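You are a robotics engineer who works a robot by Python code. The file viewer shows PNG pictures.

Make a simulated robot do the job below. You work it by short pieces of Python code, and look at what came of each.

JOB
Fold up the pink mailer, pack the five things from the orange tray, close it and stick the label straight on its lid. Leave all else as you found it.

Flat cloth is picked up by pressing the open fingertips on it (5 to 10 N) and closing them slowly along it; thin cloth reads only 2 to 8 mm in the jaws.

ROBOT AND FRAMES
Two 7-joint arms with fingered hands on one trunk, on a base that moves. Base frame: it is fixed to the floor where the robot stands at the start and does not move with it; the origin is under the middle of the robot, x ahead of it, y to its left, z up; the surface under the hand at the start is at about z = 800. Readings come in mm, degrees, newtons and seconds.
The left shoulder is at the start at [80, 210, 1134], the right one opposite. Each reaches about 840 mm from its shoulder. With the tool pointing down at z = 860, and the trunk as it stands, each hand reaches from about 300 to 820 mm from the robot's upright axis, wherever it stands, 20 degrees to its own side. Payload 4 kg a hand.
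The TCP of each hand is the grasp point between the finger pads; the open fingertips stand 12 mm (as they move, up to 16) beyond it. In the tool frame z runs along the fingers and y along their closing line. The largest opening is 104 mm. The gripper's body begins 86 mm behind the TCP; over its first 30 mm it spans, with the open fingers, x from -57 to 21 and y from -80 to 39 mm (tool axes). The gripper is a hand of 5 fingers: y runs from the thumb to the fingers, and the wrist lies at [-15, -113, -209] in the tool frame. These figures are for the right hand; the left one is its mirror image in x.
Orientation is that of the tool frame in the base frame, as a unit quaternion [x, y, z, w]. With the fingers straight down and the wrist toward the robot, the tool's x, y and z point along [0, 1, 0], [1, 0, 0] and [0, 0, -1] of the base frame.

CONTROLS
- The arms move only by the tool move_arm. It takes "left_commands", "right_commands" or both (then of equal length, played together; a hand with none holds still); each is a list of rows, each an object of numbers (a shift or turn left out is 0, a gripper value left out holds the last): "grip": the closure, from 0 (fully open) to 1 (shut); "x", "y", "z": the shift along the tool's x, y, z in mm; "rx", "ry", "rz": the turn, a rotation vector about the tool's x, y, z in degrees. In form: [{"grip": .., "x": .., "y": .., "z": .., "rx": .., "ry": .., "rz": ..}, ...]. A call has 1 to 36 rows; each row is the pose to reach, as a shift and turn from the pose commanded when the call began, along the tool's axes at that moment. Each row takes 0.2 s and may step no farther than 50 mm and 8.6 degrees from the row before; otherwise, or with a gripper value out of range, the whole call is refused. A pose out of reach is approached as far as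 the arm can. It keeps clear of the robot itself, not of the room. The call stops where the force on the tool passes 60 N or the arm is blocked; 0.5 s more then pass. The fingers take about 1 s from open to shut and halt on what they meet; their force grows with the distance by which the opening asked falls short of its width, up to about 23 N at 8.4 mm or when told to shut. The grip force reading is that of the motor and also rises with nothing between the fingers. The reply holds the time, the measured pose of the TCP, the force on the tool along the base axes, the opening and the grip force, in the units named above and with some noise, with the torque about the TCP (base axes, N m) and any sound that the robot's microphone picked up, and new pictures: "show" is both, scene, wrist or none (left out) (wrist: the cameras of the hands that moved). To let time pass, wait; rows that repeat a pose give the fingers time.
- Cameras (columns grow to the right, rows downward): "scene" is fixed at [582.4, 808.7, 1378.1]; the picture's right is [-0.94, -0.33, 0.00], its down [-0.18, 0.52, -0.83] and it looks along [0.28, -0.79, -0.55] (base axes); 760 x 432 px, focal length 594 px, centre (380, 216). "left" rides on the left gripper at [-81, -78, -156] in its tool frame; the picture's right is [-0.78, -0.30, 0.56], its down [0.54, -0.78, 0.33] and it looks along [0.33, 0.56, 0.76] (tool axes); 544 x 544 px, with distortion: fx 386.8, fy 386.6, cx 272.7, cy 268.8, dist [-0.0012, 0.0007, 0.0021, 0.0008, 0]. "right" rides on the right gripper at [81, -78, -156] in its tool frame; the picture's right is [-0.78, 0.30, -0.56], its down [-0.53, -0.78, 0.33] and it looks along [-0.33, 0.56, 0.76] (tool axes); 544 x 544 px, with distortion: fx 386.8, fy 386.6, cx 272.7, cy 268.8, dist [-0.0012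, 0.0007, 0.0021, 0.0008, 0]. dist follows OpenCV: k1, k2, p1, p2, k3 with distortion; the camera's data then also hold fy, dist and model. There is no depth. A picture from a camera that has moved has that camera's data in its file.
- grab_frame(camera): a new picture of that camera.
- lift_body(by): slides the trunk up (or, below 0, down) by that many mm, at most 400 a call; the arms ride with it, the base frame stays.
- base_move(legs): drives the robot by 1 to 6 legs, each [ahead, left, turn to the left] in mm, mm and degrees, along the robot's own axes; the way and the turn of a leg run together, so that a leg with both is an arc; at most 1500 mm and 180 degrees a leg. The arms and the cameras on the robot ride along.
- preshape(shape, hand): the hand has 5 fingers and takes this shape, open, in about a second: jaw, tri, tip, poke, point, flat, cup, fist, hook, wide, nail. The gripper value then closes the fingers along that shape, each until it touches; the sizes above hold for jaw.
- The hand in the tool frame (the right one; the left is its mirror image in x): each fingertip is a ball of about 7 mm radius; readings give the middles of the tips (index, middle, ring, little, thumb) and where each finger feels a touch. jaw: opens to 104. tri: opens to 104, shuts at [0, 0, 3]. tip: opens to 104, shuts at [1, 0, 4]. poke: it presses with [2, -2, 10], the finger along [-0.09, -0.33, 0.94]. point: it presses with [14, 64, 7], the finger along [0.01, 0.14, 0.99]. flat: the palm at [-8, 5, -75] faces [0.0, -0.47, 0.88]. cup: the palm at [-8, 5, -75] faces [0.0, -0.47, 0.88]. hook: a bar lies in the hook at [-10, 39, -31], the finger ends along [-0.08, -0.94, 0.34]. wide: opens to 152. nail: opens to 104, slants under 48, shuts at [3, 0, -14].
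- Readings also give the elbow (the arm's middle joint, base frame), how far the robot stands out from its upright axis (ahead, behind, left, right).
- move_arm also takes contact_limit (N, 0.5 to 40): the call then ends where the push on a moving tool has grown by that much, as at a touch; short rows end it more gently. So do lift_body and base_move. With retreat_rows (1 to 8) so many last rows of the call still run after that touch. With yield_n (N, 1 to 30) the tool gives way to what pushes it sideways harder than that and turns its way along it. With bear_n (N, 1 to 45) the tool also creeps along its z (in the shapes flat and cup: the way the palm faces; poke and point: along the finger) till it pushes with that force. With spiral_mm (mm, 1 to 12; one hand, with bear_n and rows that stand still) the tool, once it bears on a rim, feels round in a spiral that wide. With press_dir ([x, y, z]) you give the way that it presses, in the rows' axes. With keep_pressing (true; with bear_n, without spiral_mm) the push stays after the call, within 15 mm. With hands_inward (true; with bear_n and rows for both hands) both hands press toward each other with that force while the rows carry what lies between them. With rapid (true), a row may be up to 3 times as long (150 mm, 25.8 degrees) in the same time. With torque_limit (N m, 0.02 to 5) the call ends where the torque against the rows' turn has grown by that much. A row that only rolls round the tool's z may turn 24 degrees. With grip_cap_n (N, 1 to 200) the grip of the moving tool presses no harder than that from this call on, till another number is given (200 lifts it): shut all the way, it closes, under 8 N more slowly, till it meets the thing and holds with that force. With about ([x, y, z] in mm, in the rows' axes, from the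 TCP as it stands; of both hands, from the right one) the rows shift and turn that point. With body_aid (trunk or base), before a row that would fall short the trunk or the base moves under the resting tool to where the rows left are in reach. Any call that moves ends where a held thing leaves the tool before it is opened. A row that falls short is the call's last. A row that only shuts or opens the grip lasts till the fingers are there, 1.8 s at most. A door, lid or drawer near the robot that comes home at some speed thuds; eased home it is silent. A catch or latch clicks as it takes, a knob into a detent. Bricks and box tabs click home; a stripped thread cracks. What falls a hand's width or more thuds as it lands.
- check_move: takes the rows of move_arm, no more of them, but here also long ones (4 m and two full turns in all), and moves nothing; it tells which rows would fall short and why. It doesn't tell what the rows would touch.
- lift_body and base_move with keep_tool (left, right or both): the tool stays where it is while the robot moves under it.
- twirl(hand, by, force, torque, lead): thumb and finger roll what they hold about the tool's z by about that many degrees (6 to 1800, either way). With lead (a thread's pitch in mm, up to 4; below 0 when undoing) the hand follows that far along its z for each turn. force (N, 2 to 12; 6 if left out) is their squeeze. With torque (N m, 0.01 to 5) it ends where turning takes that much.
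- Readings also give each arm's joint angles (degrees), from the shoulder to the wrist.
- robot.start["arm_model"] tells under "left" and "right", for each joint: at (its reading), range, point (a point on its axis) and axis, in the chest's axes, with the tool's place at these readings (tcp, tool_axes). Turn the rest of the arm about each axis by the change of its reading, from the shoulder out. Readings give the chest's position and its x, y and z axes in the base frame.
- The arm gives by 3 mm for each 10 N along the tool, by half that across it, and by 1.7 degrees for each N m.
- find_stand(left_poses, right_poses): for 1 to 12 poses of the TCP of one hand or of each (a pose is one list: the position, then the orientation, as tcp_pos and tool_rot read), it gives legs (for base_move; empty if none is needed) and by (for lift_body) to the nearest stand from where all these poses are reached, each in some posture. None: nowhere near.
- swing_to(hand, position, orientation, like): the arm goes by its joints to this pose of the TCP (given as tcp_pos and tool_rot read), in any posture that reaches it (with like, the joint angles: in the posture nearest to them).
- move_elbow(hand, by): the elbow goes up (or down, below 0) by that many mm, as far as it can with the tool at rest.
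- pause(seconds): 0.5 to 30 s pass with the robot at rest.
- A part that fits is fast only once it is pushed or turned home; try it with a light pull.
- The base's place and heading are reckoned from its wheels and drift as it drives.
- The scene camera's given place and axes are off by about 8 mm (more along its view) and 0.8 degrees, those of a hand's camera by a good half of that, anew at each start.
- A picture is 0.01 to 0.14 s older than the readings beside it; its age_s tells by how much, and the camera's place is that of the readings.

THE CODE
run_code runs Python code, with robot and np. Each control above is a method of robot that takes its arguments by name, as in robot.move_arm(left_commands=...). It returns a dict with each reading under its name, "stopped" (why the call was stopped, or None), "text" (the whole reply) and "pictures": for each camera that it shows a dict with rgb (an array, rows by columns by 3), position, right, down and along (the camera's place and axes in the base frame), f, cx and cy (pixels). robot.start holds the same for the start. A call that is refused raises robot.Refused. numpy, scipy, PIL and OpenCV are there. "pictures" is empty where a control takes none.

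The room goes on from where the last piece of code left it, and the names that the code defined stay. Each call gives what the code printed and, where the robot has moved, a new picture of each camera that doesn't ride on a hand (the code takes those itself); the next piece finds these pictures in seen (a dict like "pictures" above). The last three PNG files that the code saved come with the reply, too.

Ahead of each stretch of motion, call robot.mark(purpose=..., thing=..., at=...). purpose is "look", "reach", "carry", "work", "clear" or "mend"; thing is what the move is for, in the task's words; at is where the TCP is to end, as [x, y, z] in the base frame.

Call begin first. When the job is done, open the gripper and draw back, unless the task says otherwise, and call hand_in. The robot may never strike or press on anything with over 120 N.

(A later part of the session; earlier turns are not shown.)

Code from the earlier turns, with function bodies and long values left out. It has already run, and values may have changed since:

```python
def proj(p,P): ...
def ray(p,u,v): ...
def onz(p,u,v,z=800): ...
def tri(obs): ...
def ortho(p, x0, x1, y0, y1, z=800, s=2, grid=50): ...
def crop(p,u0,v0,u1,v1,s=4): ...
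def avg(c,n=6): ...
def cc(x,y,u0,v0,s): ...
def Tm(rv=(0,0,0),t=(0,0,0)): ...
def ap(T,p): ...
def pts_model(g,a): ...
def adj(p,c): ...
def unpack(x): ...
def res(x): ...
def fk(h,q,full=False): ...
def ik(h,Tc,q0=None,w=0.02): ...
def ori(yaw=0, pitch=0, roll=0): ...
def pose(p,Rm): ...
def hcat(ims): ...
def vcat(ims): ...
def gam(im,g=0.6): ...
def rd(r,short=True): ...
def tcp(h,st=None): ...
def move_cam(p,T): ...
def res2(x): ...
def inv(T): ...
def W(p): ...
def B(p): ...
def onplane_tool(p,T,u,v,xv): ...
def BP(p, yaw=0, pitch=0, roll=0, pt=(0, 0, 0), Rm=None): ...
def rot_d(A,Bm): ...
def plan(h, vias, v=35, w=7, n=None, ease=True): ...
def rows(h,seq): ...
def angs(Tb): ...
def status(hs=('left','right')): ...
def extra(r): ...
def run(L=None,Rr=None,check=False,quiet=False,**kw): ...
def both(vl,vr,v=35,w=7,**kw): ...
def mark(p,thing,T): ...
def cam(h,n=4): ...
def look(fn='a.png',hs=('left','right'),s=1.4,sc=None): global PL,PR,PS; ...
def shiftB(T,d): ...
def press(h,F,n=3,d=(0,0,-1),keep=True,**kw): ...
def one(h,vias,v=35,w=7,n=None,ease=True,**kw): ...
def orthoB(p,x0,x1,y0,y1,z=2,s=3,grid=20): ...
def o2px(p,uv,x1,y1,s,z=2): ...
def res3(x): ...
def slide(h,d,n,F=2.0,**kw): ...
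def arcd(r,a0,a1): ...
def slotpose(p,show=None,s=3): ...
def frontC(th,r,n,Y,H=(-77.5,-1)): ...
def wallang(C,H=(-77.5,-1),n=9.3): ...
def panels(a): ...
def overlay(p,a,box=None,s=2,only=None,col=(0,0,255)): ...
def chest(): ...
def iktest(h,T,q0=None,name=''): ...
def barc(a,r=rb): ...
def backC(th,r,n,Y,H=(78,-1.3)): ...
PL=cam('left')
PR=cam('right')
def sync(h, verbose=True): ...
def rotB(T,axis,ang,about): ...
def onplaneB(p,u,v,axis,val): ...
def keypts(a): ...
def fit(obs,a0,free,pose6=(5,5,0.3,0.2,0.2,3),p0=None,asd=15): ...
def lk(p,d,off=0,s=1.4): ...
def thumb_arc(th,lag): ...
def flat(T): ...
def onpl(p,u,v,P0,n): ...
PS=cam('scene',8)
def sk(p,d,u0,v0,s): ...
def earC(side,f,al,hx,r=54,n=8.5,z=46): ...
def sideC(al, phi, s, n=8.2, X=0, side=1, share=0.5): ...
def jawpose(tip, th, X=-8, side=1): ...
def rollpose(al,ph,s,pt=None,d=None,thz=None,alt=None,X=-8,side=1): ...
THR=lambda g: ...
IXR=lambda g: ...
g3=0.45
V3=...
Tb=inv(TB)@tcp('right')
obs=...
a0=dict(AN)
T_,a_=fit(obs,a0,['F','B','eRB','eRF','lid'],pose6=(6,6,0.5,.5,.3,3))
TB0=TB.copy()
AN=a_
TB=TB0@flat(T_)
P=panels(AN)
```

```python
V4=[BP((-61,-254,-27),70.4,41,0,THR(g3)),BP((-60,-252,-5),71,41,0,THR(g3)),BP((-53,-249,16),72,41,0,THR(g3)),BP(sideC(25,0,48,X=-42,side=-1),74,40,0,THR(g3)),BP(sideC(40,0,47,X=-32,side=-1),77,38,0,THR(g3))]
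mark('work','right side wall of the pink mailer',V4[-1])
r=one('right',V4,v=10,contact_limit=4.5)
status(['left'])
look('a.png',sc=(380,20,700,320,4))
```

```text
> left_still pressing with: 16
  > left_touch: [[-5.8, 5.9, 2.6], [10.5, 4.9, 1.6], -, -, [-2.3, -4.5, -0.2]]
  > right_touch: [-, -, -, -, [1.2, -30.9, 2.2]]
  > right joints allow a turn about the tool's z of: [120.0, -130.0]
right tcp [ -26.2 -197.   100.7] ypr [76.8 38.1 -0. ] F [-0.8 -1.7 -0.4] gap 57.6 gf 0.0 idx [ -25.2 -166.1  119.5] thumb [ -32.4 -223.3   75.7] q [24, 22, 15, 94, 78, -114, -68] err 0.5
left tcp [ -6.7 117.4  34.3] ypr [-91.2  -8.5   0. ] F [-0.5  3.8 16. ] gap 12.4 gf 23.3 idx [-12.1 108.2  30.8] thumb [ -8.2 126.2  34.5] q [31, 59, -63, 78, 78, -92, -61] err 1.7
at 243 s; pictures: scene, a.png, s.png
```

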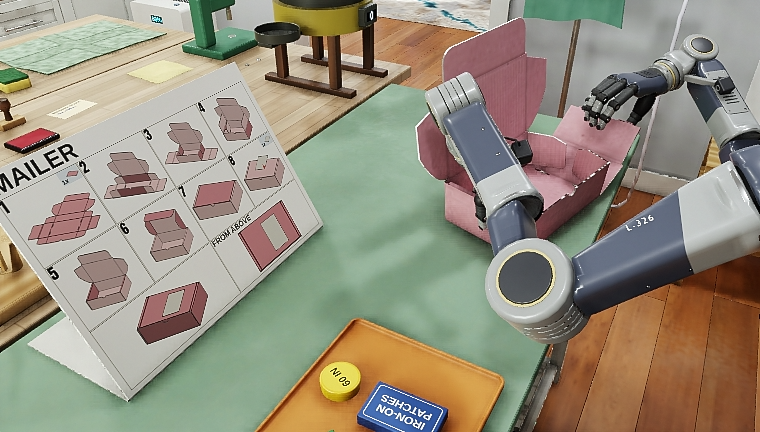

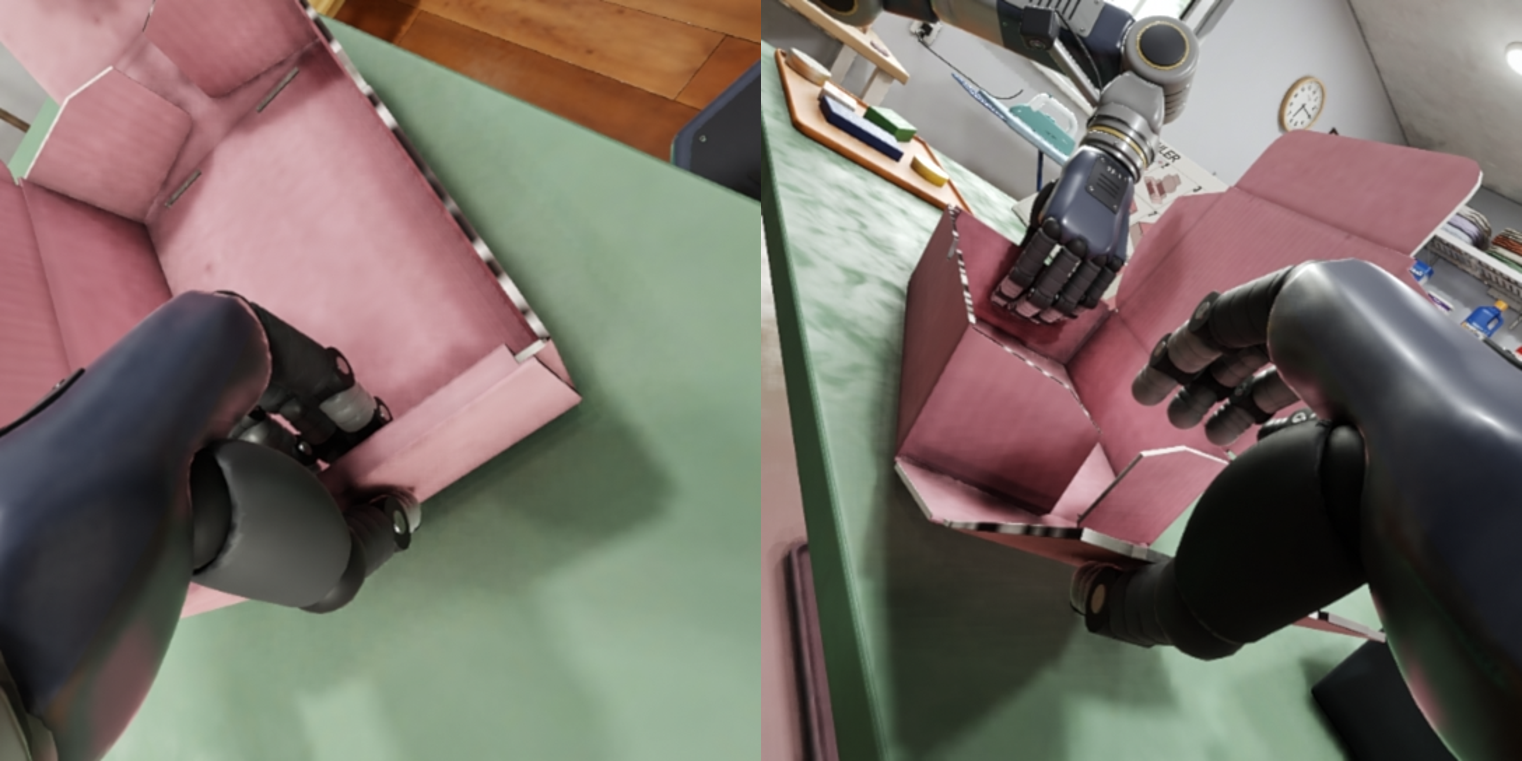

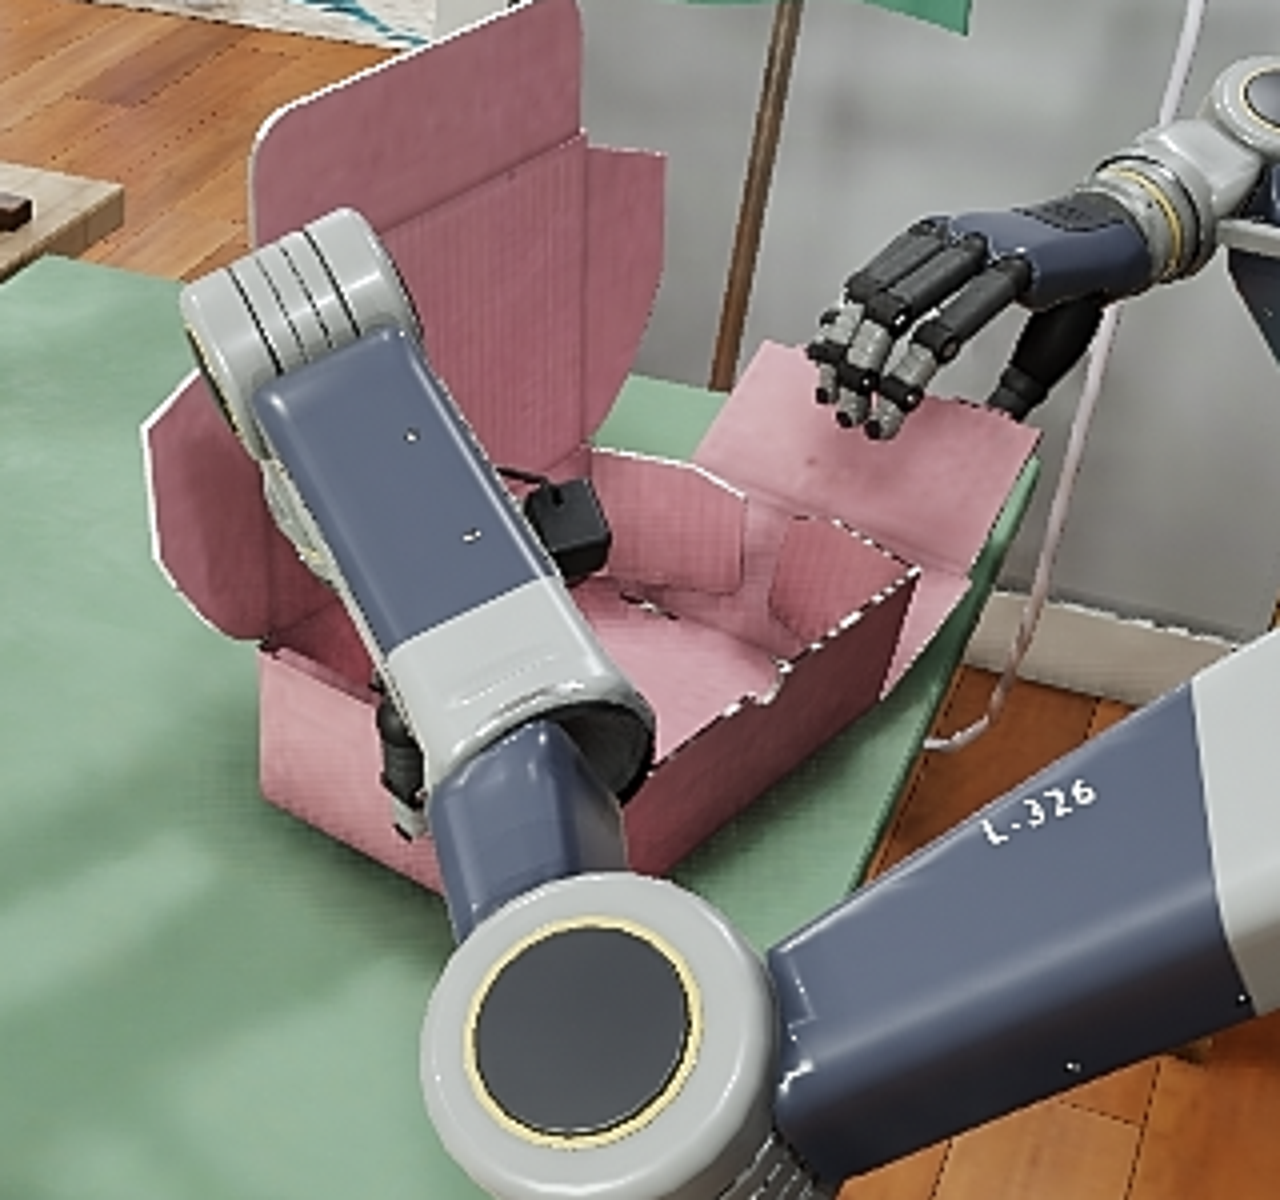

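```python
obs=lk(PR,dict(baseRF=(898,458),topRF=(973,324),topLF=(952,207),baseLF=(906,283),outRF=(931,519),lid1L=(1235,185),e1RF=(1097,430),e2RF=(1066,381),e1RB=(1143,453),e2RB=(1180,449),innRF=(1084,536)),761)+lk(PL,dict(s0RB=(201,172),s1RB=(165,206),s0RF=(257,112),s1RF=(298,68),e0LF=(548,340),ebRB=(194,118),e1RB=(112,67),e2RB=(64,99),e0RB=(21,178),ebRF=(213,97),e1RF=(143,31)))
obs+=sk(PS,dict(d1L=(143,428),lid1R=(584,131),d1R=(665,153),baseLB=(260,795),baseRF=(883,698),e1RB=(745,497),e2RB=(695,463),e1RF=(795,517),topRF=(918,569),outRF=(969,579),innRF=(1041,430),innRB=(765,342)),380,20,4)
a0=dict(AN); a0.update(Ro=25,Rt=8,Ri=8)
T_,a_=fit(obs,a0,['F','B','eRB','eRF','lid','Ro','Rt','Ri'],pose6=(10,10,15,8,3,5),p0=(0,0,10,-4,0,0))
TB0=TB.copy(); TB=TB@T_; AN=a_
hcat([overlay(PL,AN,s=1),overlay(PR,AN,s=1)]).resize((1632,816)).save('a.png'); status(); TBt=TB.copy(); TB=TB0
```

```text
pose [ 1.4 -3.2  6.6 -3.7 -0.1  0.8] angles {'F': 84.3, 'B': 84.7, 'eRB': 75.6, 'eRF': 77.3, 'lid': -0.9, 'Ro': 23.7, 'Rt': 10.3, 'Ri': 9.3} res px [0.6 0.3 2.6 3.3 2.  2.8 2.9 2.3 0.2 5.1 0.2 1.2 0.7 1.4 0.9 1.1 2.7 1.5 1.7 1.5 1.7 1.7 0.2 0.7 0.5 2.  0.9 1.  1.5 1.3 1.4 2.  1.4 1.1]
left tcp [ -6.3 118.6  35.4] ypr [-92.  -12.2  -0.2] F [-0.4  2.8 16.2] gap 12.4 gf 23.3 idx [-11.8 109.8  31.3] thumb [ -7.6 127.4  36.2] q [31, 59, -63, 78, 78, -92, -61] err 1.7
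right tcp [ -30.2 -199.    81.4] ypr [76.  41.7  1. ] F [-0.8 -1.6 -0.5] gap 57.6 gf 0.0 idx [ -28.7 -169.5  102.1] thumb [ -36.8 -223.6   54.8] q [24, 22, 15, 94, 78, -114, -68] err 0.5
at 243 s; pictures: a.png
```

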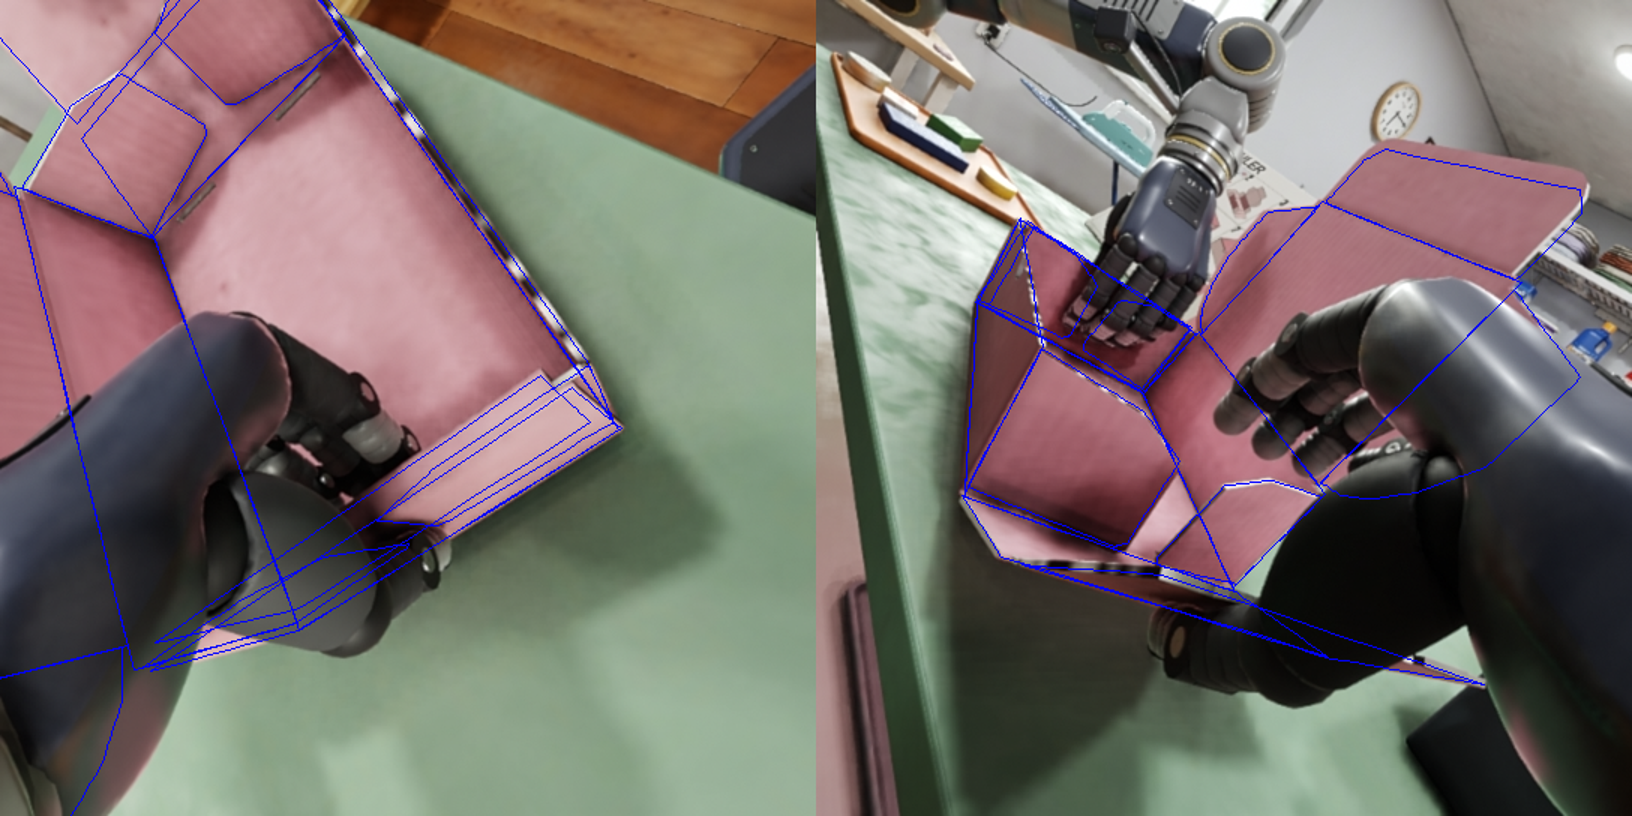

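```python
TB=TB@flat(inv(TB)@TBt)
V4=[BP((-26,-208,80),79,37,0,THR(g3)),BP((-18,-188,90),81,35,0,THR(g3))]
mark('work','right side wall of the pink mailer',V4[-1])
r=one('right',V4,v=9)
status(['left'])
look('a.png',sc=(380,20,700,320,4))
```

```text
> left_still pressing with: 16
  > left_touch: [[-4.9, 3.8, 2.4], [10.0, 3.5, 2.8], -, -, [-0.3, -5.8, -0.3]]
  > right_touch: [-, -, -, -, [-0.3, -36.3, 2.4]]
  > right joints allow a turn about the tool's z of: [120.0, -130.0]
right tcp [ -15.2 -162.5  114. ] ypr [80.7 34.9  0.1] F [-1.8 -9.6  1.8] gap 60.3 gf 0.2 idx [ -16.  -130.7  131.1] thumb [ -20.  -194.7   86.8] q [25, 27, 4, 92, 78, -110, -64] err 3.3
left tcp [ -8.3 122.4  34.1] ypr [-91.9  -8.7   0.1] F [ 1.2  8.4 16.8] gap 12.0 gf 23.3 idx [-14.2 115.   32. ] thumb [ -8.8 133.5  33.6] q [31, 59, -64, 78, 78, -92, -61] err 1.4
at 245 s; pictures: scene, a.png, s.png
```

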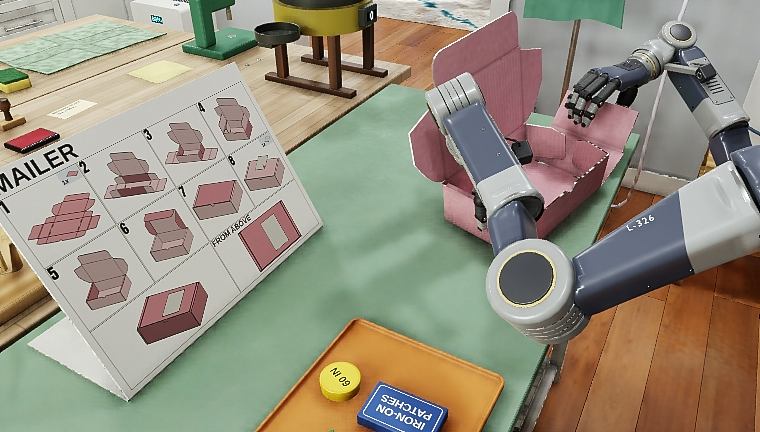

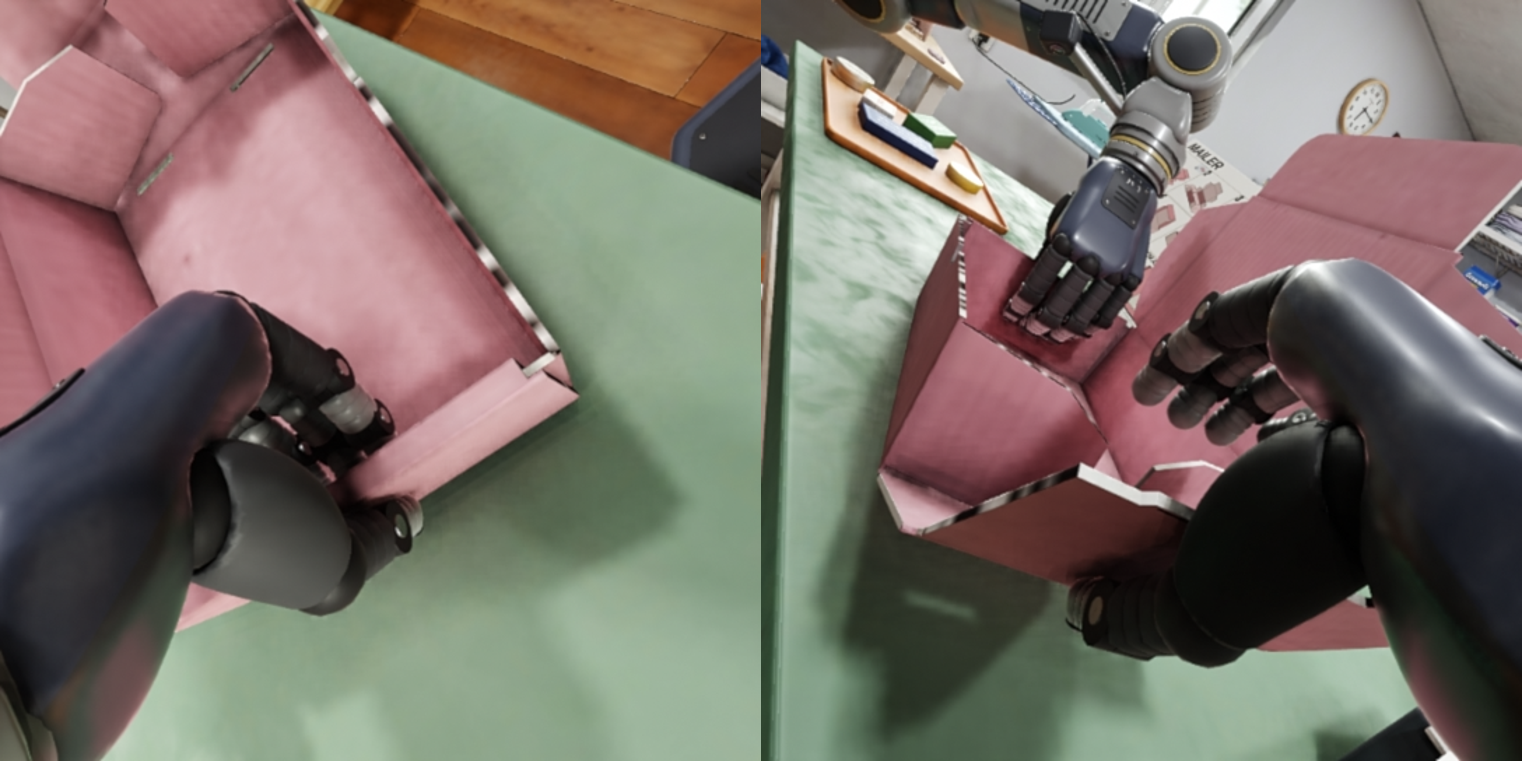

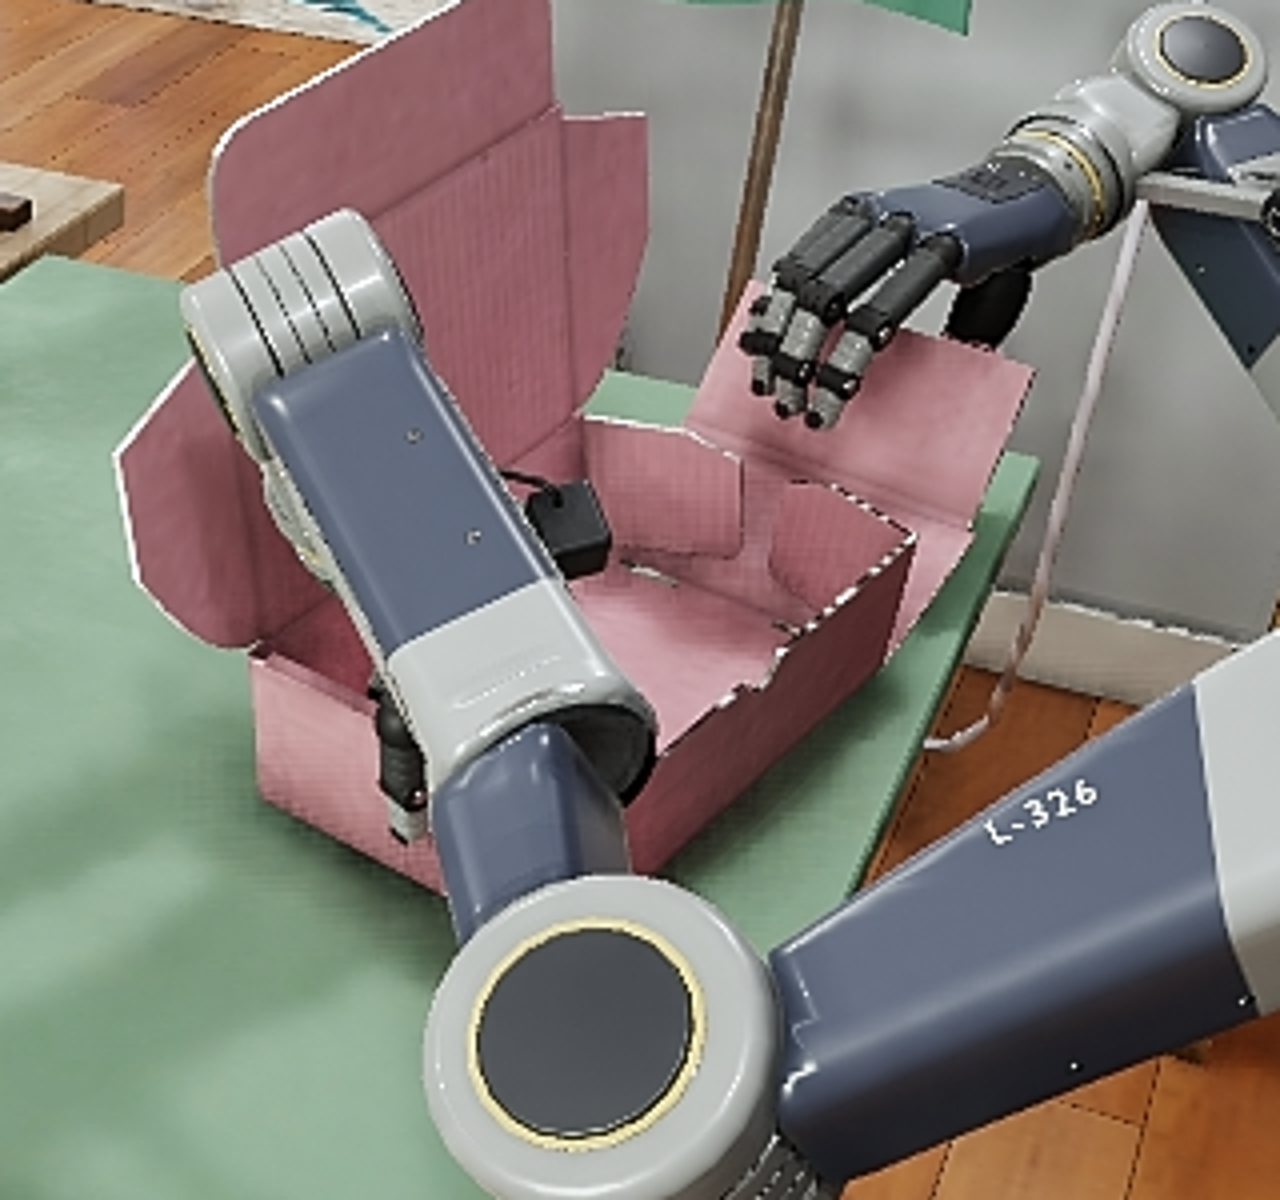

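```python
obs=lk(PR,dict(baseRF=(881,470),topRF=(965,319),topLF=(963,217),outRF=(903,529),lid1L=(1258,193),lid1R=(1457,251),e1RF=(1104,440),e2RF=(1071,384),e1RB=(1156,467),innRF=(1080,468)),761)+lk(PL,dict(s0RB=(172,156),s1RB=(138,194),s0RF=(231,91),s1RF=(273,45),e0LF=(558,352),ebRB=(162,98),e1RB=(72,46),e2RB=(23,81),ebRF=(184,76)))
obs+=sk(PS,dict(d1L=(115,457),lid1R=(555,107),d1R=(647,115),baseLB=(257,795),baseRF=(884,664),e1RB=(740,460),e2RB=(690,430),e1RF=(790,482),topRF=(915,537),outRF=(973,532),innRF=(1036,370),innRB=(752,281)),380,20,4)
a0=dict(AN); a0.update(Ro=26,Rt=20,Ri=20)
T_,a_=fit(obs,a0,['F','B','eRB','eRF','lid','Ro','Rt','Ri'],pose6=(10,10,25,12,3,5),p0=(0,0,16,-8,0,0))
TB0=TB.copy(); TB=TB@T_; AN=a_
hcat([overlay(PL,AN,s=1),overlay(PR,AN,s=1)]).resize((1632,816)).save('a.png'); status(); TBt=TB.copy(); TB=TB0
P=panels(AN)
for k in('eRF','eRB','Ro','Ri'): print(k,ap(T_,P[k]).round(0).tolist())
q=None
for pt in(25,15,5,0,-5,-10): q=iktest('right',BP((-14,-192,88),86,pt,0,THR(0.6)),q,str(pt))
for pt in(15,5,-5): 
    print(pt,robot.check_move(right_commands=rows('right',[(BP((-14,-192,88),86,pt,0,THR(0.6)),0.6)]))['text'][:300])
```

```text
pose [ 2.5  1.2 15.2 -8.7 -0.6  0.4] angles {'F': 84.9, 'B': 84.5, 'eRB': 74.9, 'eRF': 77.3, 'lid': 0.1, 'Ro': 24.4, 'Rt': 17.1, 'Ri': 12.1} res px [1.9 0.7 0.5 2.  3.1 3.8 3.2 2.2 1.4 0.8 1.3 1.6 1.4 1.3 0.6 2.8 1.5 1.7 1.6 1.  2.  0.4 1.6 0.6 1.3 2.  2.  0.2 1.9 1.  0.2]
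left tcp [ -9.6 117.   37. ] ypr [-92.2 -17.3  -0.9] F [ 1.5  5.8 17.9] gap 12.0 gf 23.3 idx [-15.6 110.1  33.9] thumb [-10.1 128.1  38.2] q [31, 59, -64, 78, 78, -92, -61] err 1.4
right tcp [ -17.8 -176.6   73.2] ypr [80.4 43.4  2.2] F [-1.9 -9.8  0.3] gap 60.3 gf 0.2 idx [ -18.2 -147.7   94.9] thumb [ -23.2 -204.3   41.5] q [25, 27, 4, 92, 78, -110, -64] err 3.3
eRF [[-75.0, -115.0, 36.0], [-9.0, -129.0, 45.0], [-5.0, -129.0, 50.0], [-10.0, -122.0, 96.0], [-35.0, -115.0, 106.0], [-82.0, -105.0, 104.0]]
eRB [[81.0, -114.0, 38.0], [16.0, -131.0, 46.0], [12.0, -132.0, 51.0], [16.0, -125.0, 97.0], [41.0, -116.0, 107.0], [87.0, -104.0, 106.0]]
Ro [[-75.0, -119.0, 34.0], [-75.0, -180.0, 74.0], [82.0, -179.0, 75.0], [82.0, -118.0, 35.0]]
Ri [[-71.0, -184.0, 79.0], [-69.0, -217.0, 141.0], [74.0, -216.0, 142.0], [77.0, -183.0, 81.0]]
25 [  27.   33.   -3.   89.   73. -114.  -65.] err 0.0 elbow [-245. -291.   69.] wrist [ -11. -359.  244.]
15 [  28.   36.  -11.   92.   67. -114.  -61.] err 0.0 elbow [-236. -302.   76.] wrist [  -9. -329.  271.]
5 [  29.   39.  -20.   93.   63. -114.  -57.] err 0.0 elbow [-225. -314.   86.] wrist [  -6. -296.  291.]
0 [  30.   41.  -25.   94.   61. -114.  -55.] err 0.0 elbow [-218. -320.   92.] wrist [  -5. -277.  300.]
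-5 [  31.   43.  -30.   94.   59. -114.  -52.] err 0.0 elbow [-211. -327.  100.] wrist [  -4. -259.  306.]
-10 [  31.   45.  -35.   94.   58. -114.  -50.] err 0.0 elbow [-203. -333.  108.] wrist [  -2. -240.  311.]
15 every row is in reach
right fingertips at the last pose, as now bent (base frame): [[553.0, -208.0, 905.0], [568.0, -216.0, 905.0], [581.0, -225.0, 909.0], [594.0, -235.0, 921.0], [520.0, -275.0, 886.0]]
5 every row is in reach
right fingertips at the last pose, as now bent (base frame): [[554.0, -207.0, 894.0], [569.0, -215.0, 894.0], [582.0, -224.0, 898.0], [597.0, -231.0, 910.0], [520.0, -276.0, 888.0]]
-5 every row is in reach
right fingertips at the last pose, as now bent (base frame): [[554.0, -207.0, 882.0], [569.0, -215.0, 882.0], [583.0, -223.0, 886.0], [598.0, -229.0, 898.0], [520.0, -276.0, 890.0]]
at 245 s; pictures: scene, a.png
```

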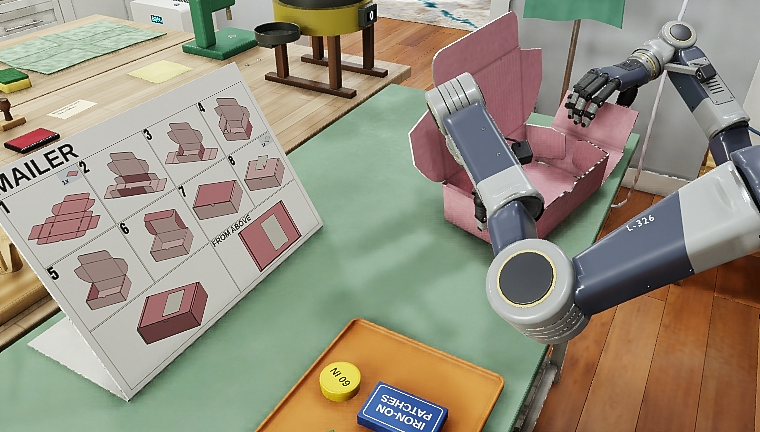

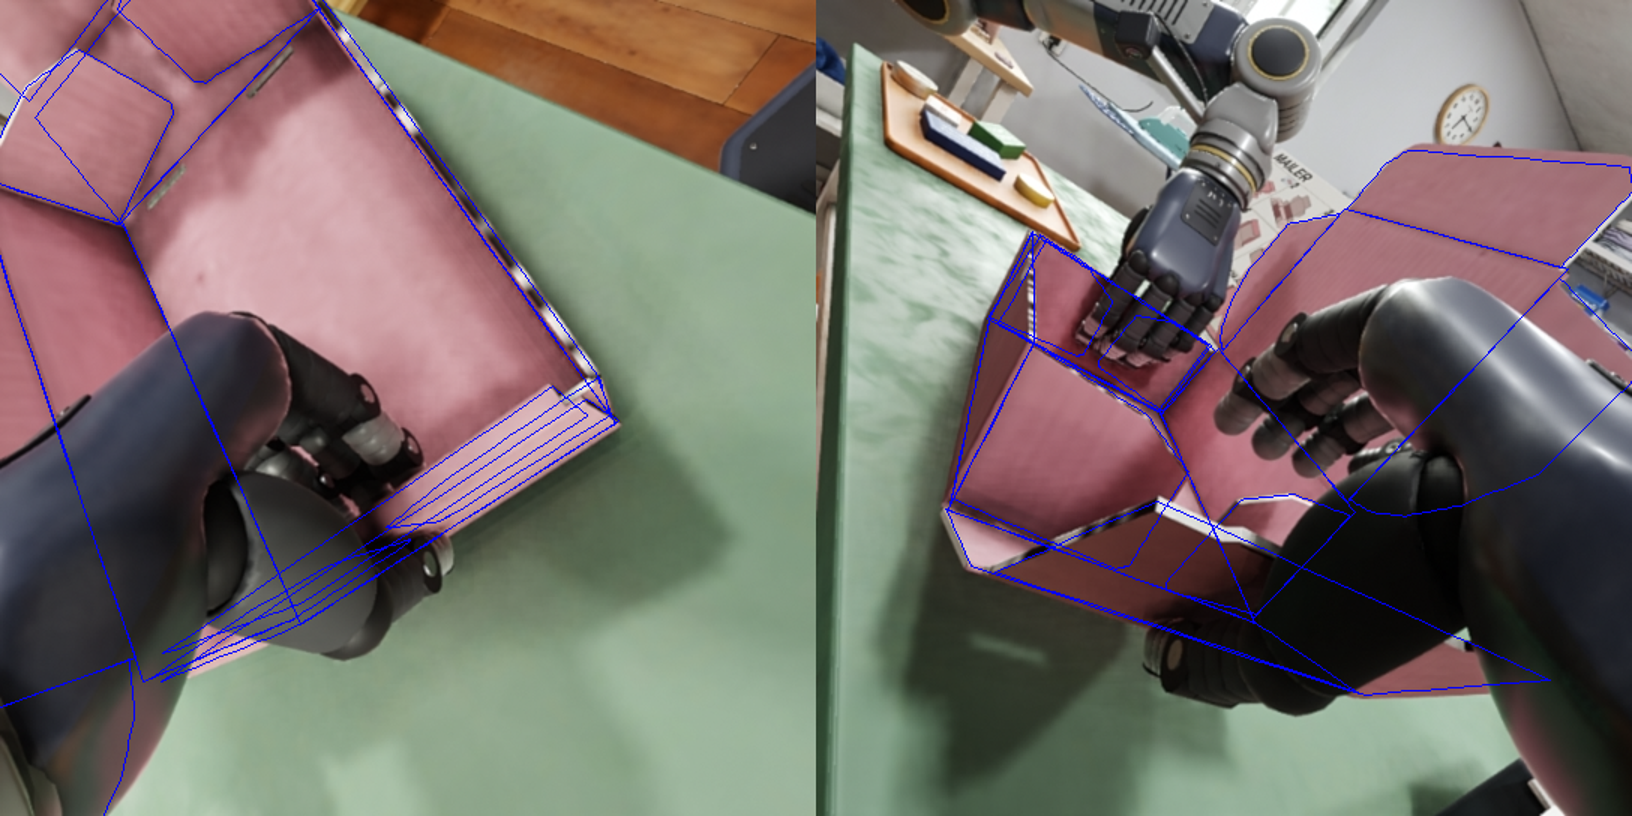

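```python
V5=[(BP((-18,-192,89),81,22,0,THR(0.62)),0.62),(BP((-18,-194,88),81,8,0,THR(0.65)),0.65),(BP((-18,-195,85),81,-4,0,THR(0.65)),0.65)]
mark('work','right ears of the pink mailer',V5[-1][0])
r=one('right',V5,v=9,w=5)
status(['left'])
look('a.png',sc=(380,20,700,320,4))
```

```text
> left_still pressing with: 16
  > left_touch: [[-5.7, 4.9, 3.5], [9.4, 3.6, 3.3], -, -, [-0.2, -5.8, 0.6]]
  > right_touch: [-, -, -, -, [5.2, -29.3, -52.2]]
  > right joints allow a turn about the tool's z of: [90.0, -150.0]
right tcp [ -13.6 -170.4   85.3] ypr [81.1 -3.9  0.1] F [-0.1 -2.1 -0.2] gap 37.3 gf 0.0 idx [ -16.1 -144.9   79.6] thumb [ -16.9 -194.8   84.1] q [44, 46, -45, 97, 68, -105, -45] err 1.4
left tcp [ -8.1 120.7  33.3] ypr [-91.6  -8.7   0.3] F [ 1.2  3.3 16.2] gap 12.0 gf 23.1 idx [-14.1 112.7  29.3] thumb [ -8.4 130.8  34. ] q [31, 58, -64, 78, 78, -92, -61] err 1.1
at 247 s; pictures: scene, a.png, s.png
```

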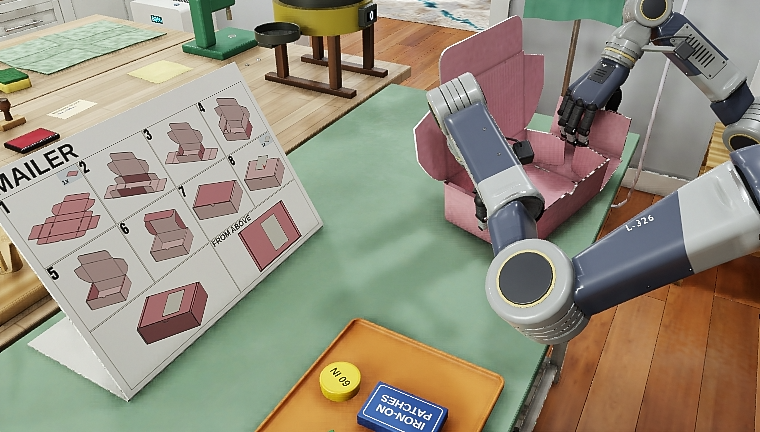

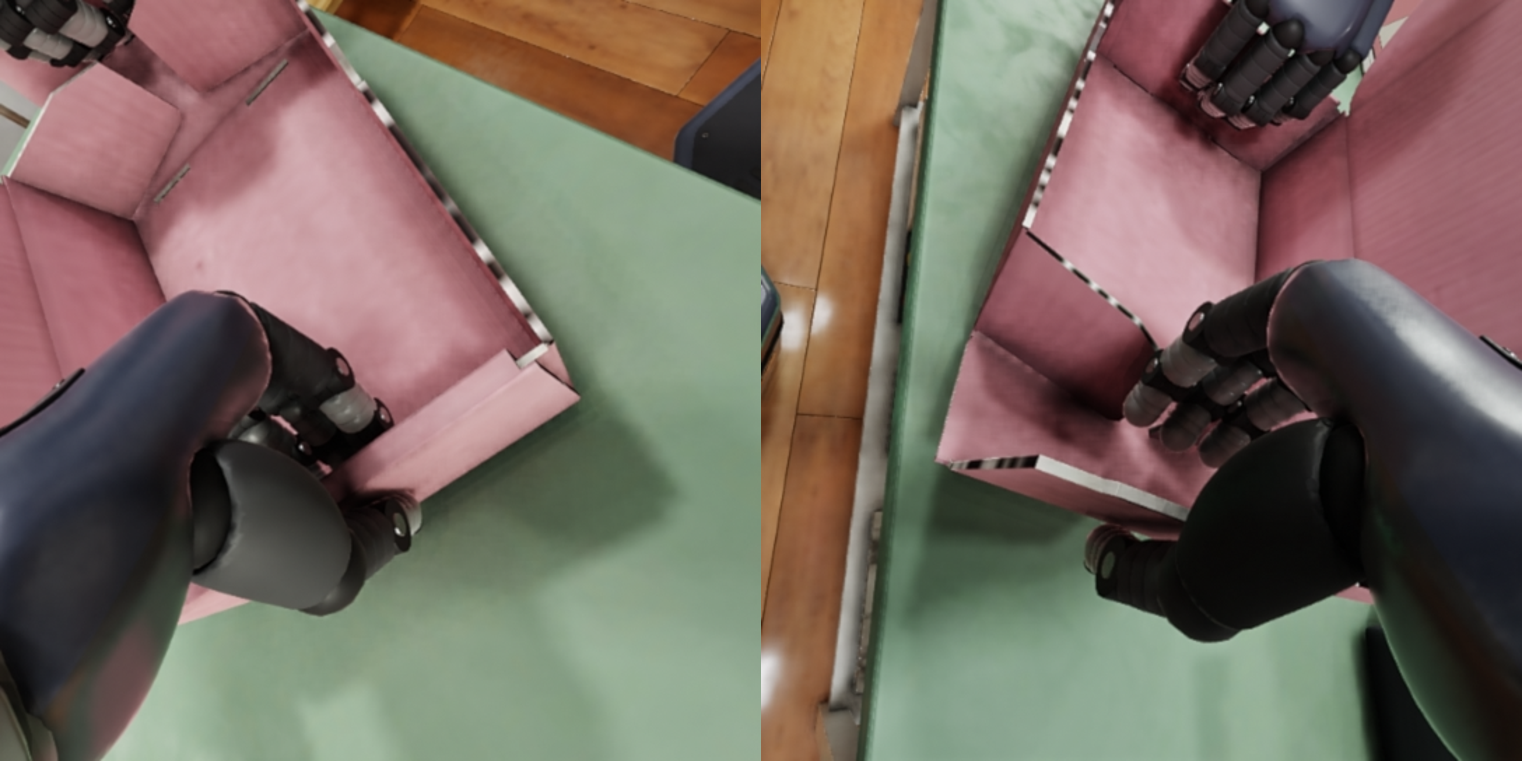

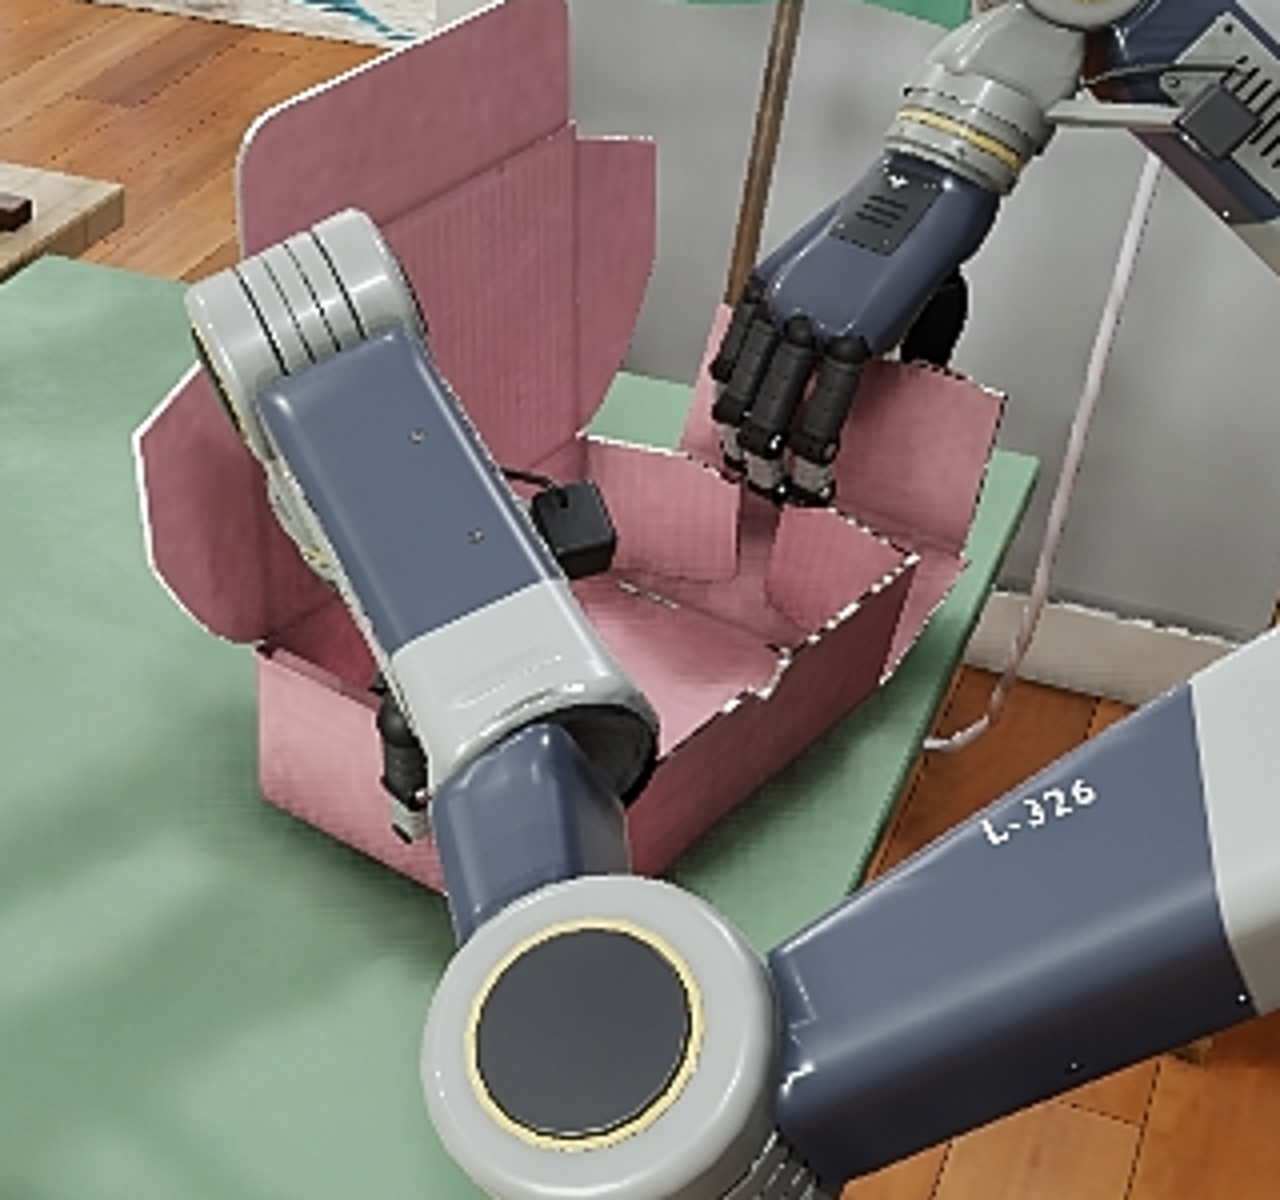

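```python
V5=[(BP((-17,-193,83),81,-10,0,THR(0.6)),0.6),(BP((-16,-186,82),81,-11,0,THR(0.52)),0.52),(BP((-15,-178,82),81,-11,0,THR(0.52)),0.52)]
mark('work','right ears and side wall of the pink mailer',V5[-1][0])
r=one('right',V5,v=5,w=4)
status(['left'])
look('a.png',sc=(380,20,700,320,4))
```

```text
> left_still pressing with: 16
  > left_touch: [[-5.6, 6.5, 3.3], [10.1, 5.6, 1.8], -, -, [-1.3, -4.1, 0.4]]
  > right_touch: [[11.2, 36.4, 7.0], -, [-32.0, 35.1, 5.2], -, [3.4, -34.9, -44.0]]
  > right joints allow a turn about the tool's z of: [90.0, -150.0]
right tcp [ -10.9 -147.3   77.6] ypr [ 80.9 -10.6   0.1] F [-0.2 -2.8  1.9] gap 51.0 gf 0.0 idx [ -12.3 -116.9   68.4] thumb [ -16.5 -181.9   80.7] q [39, 51, -52, 96, 65, -103, -38] err 2.1
left tcp [ -7.  119.1  33.5] ypr [-91.8  -8.7   0.3] F [ 0.9 -0.1 14.9] gap 13.0 gf 23.2 idx [-13.5 109.7  30.2] thumb [ -7.6 127.9  33.8] q [31, 58, -64, 78, 78, -92, -61] err 2.3
at 249 s; pictures: scene, a.png, s.png
```

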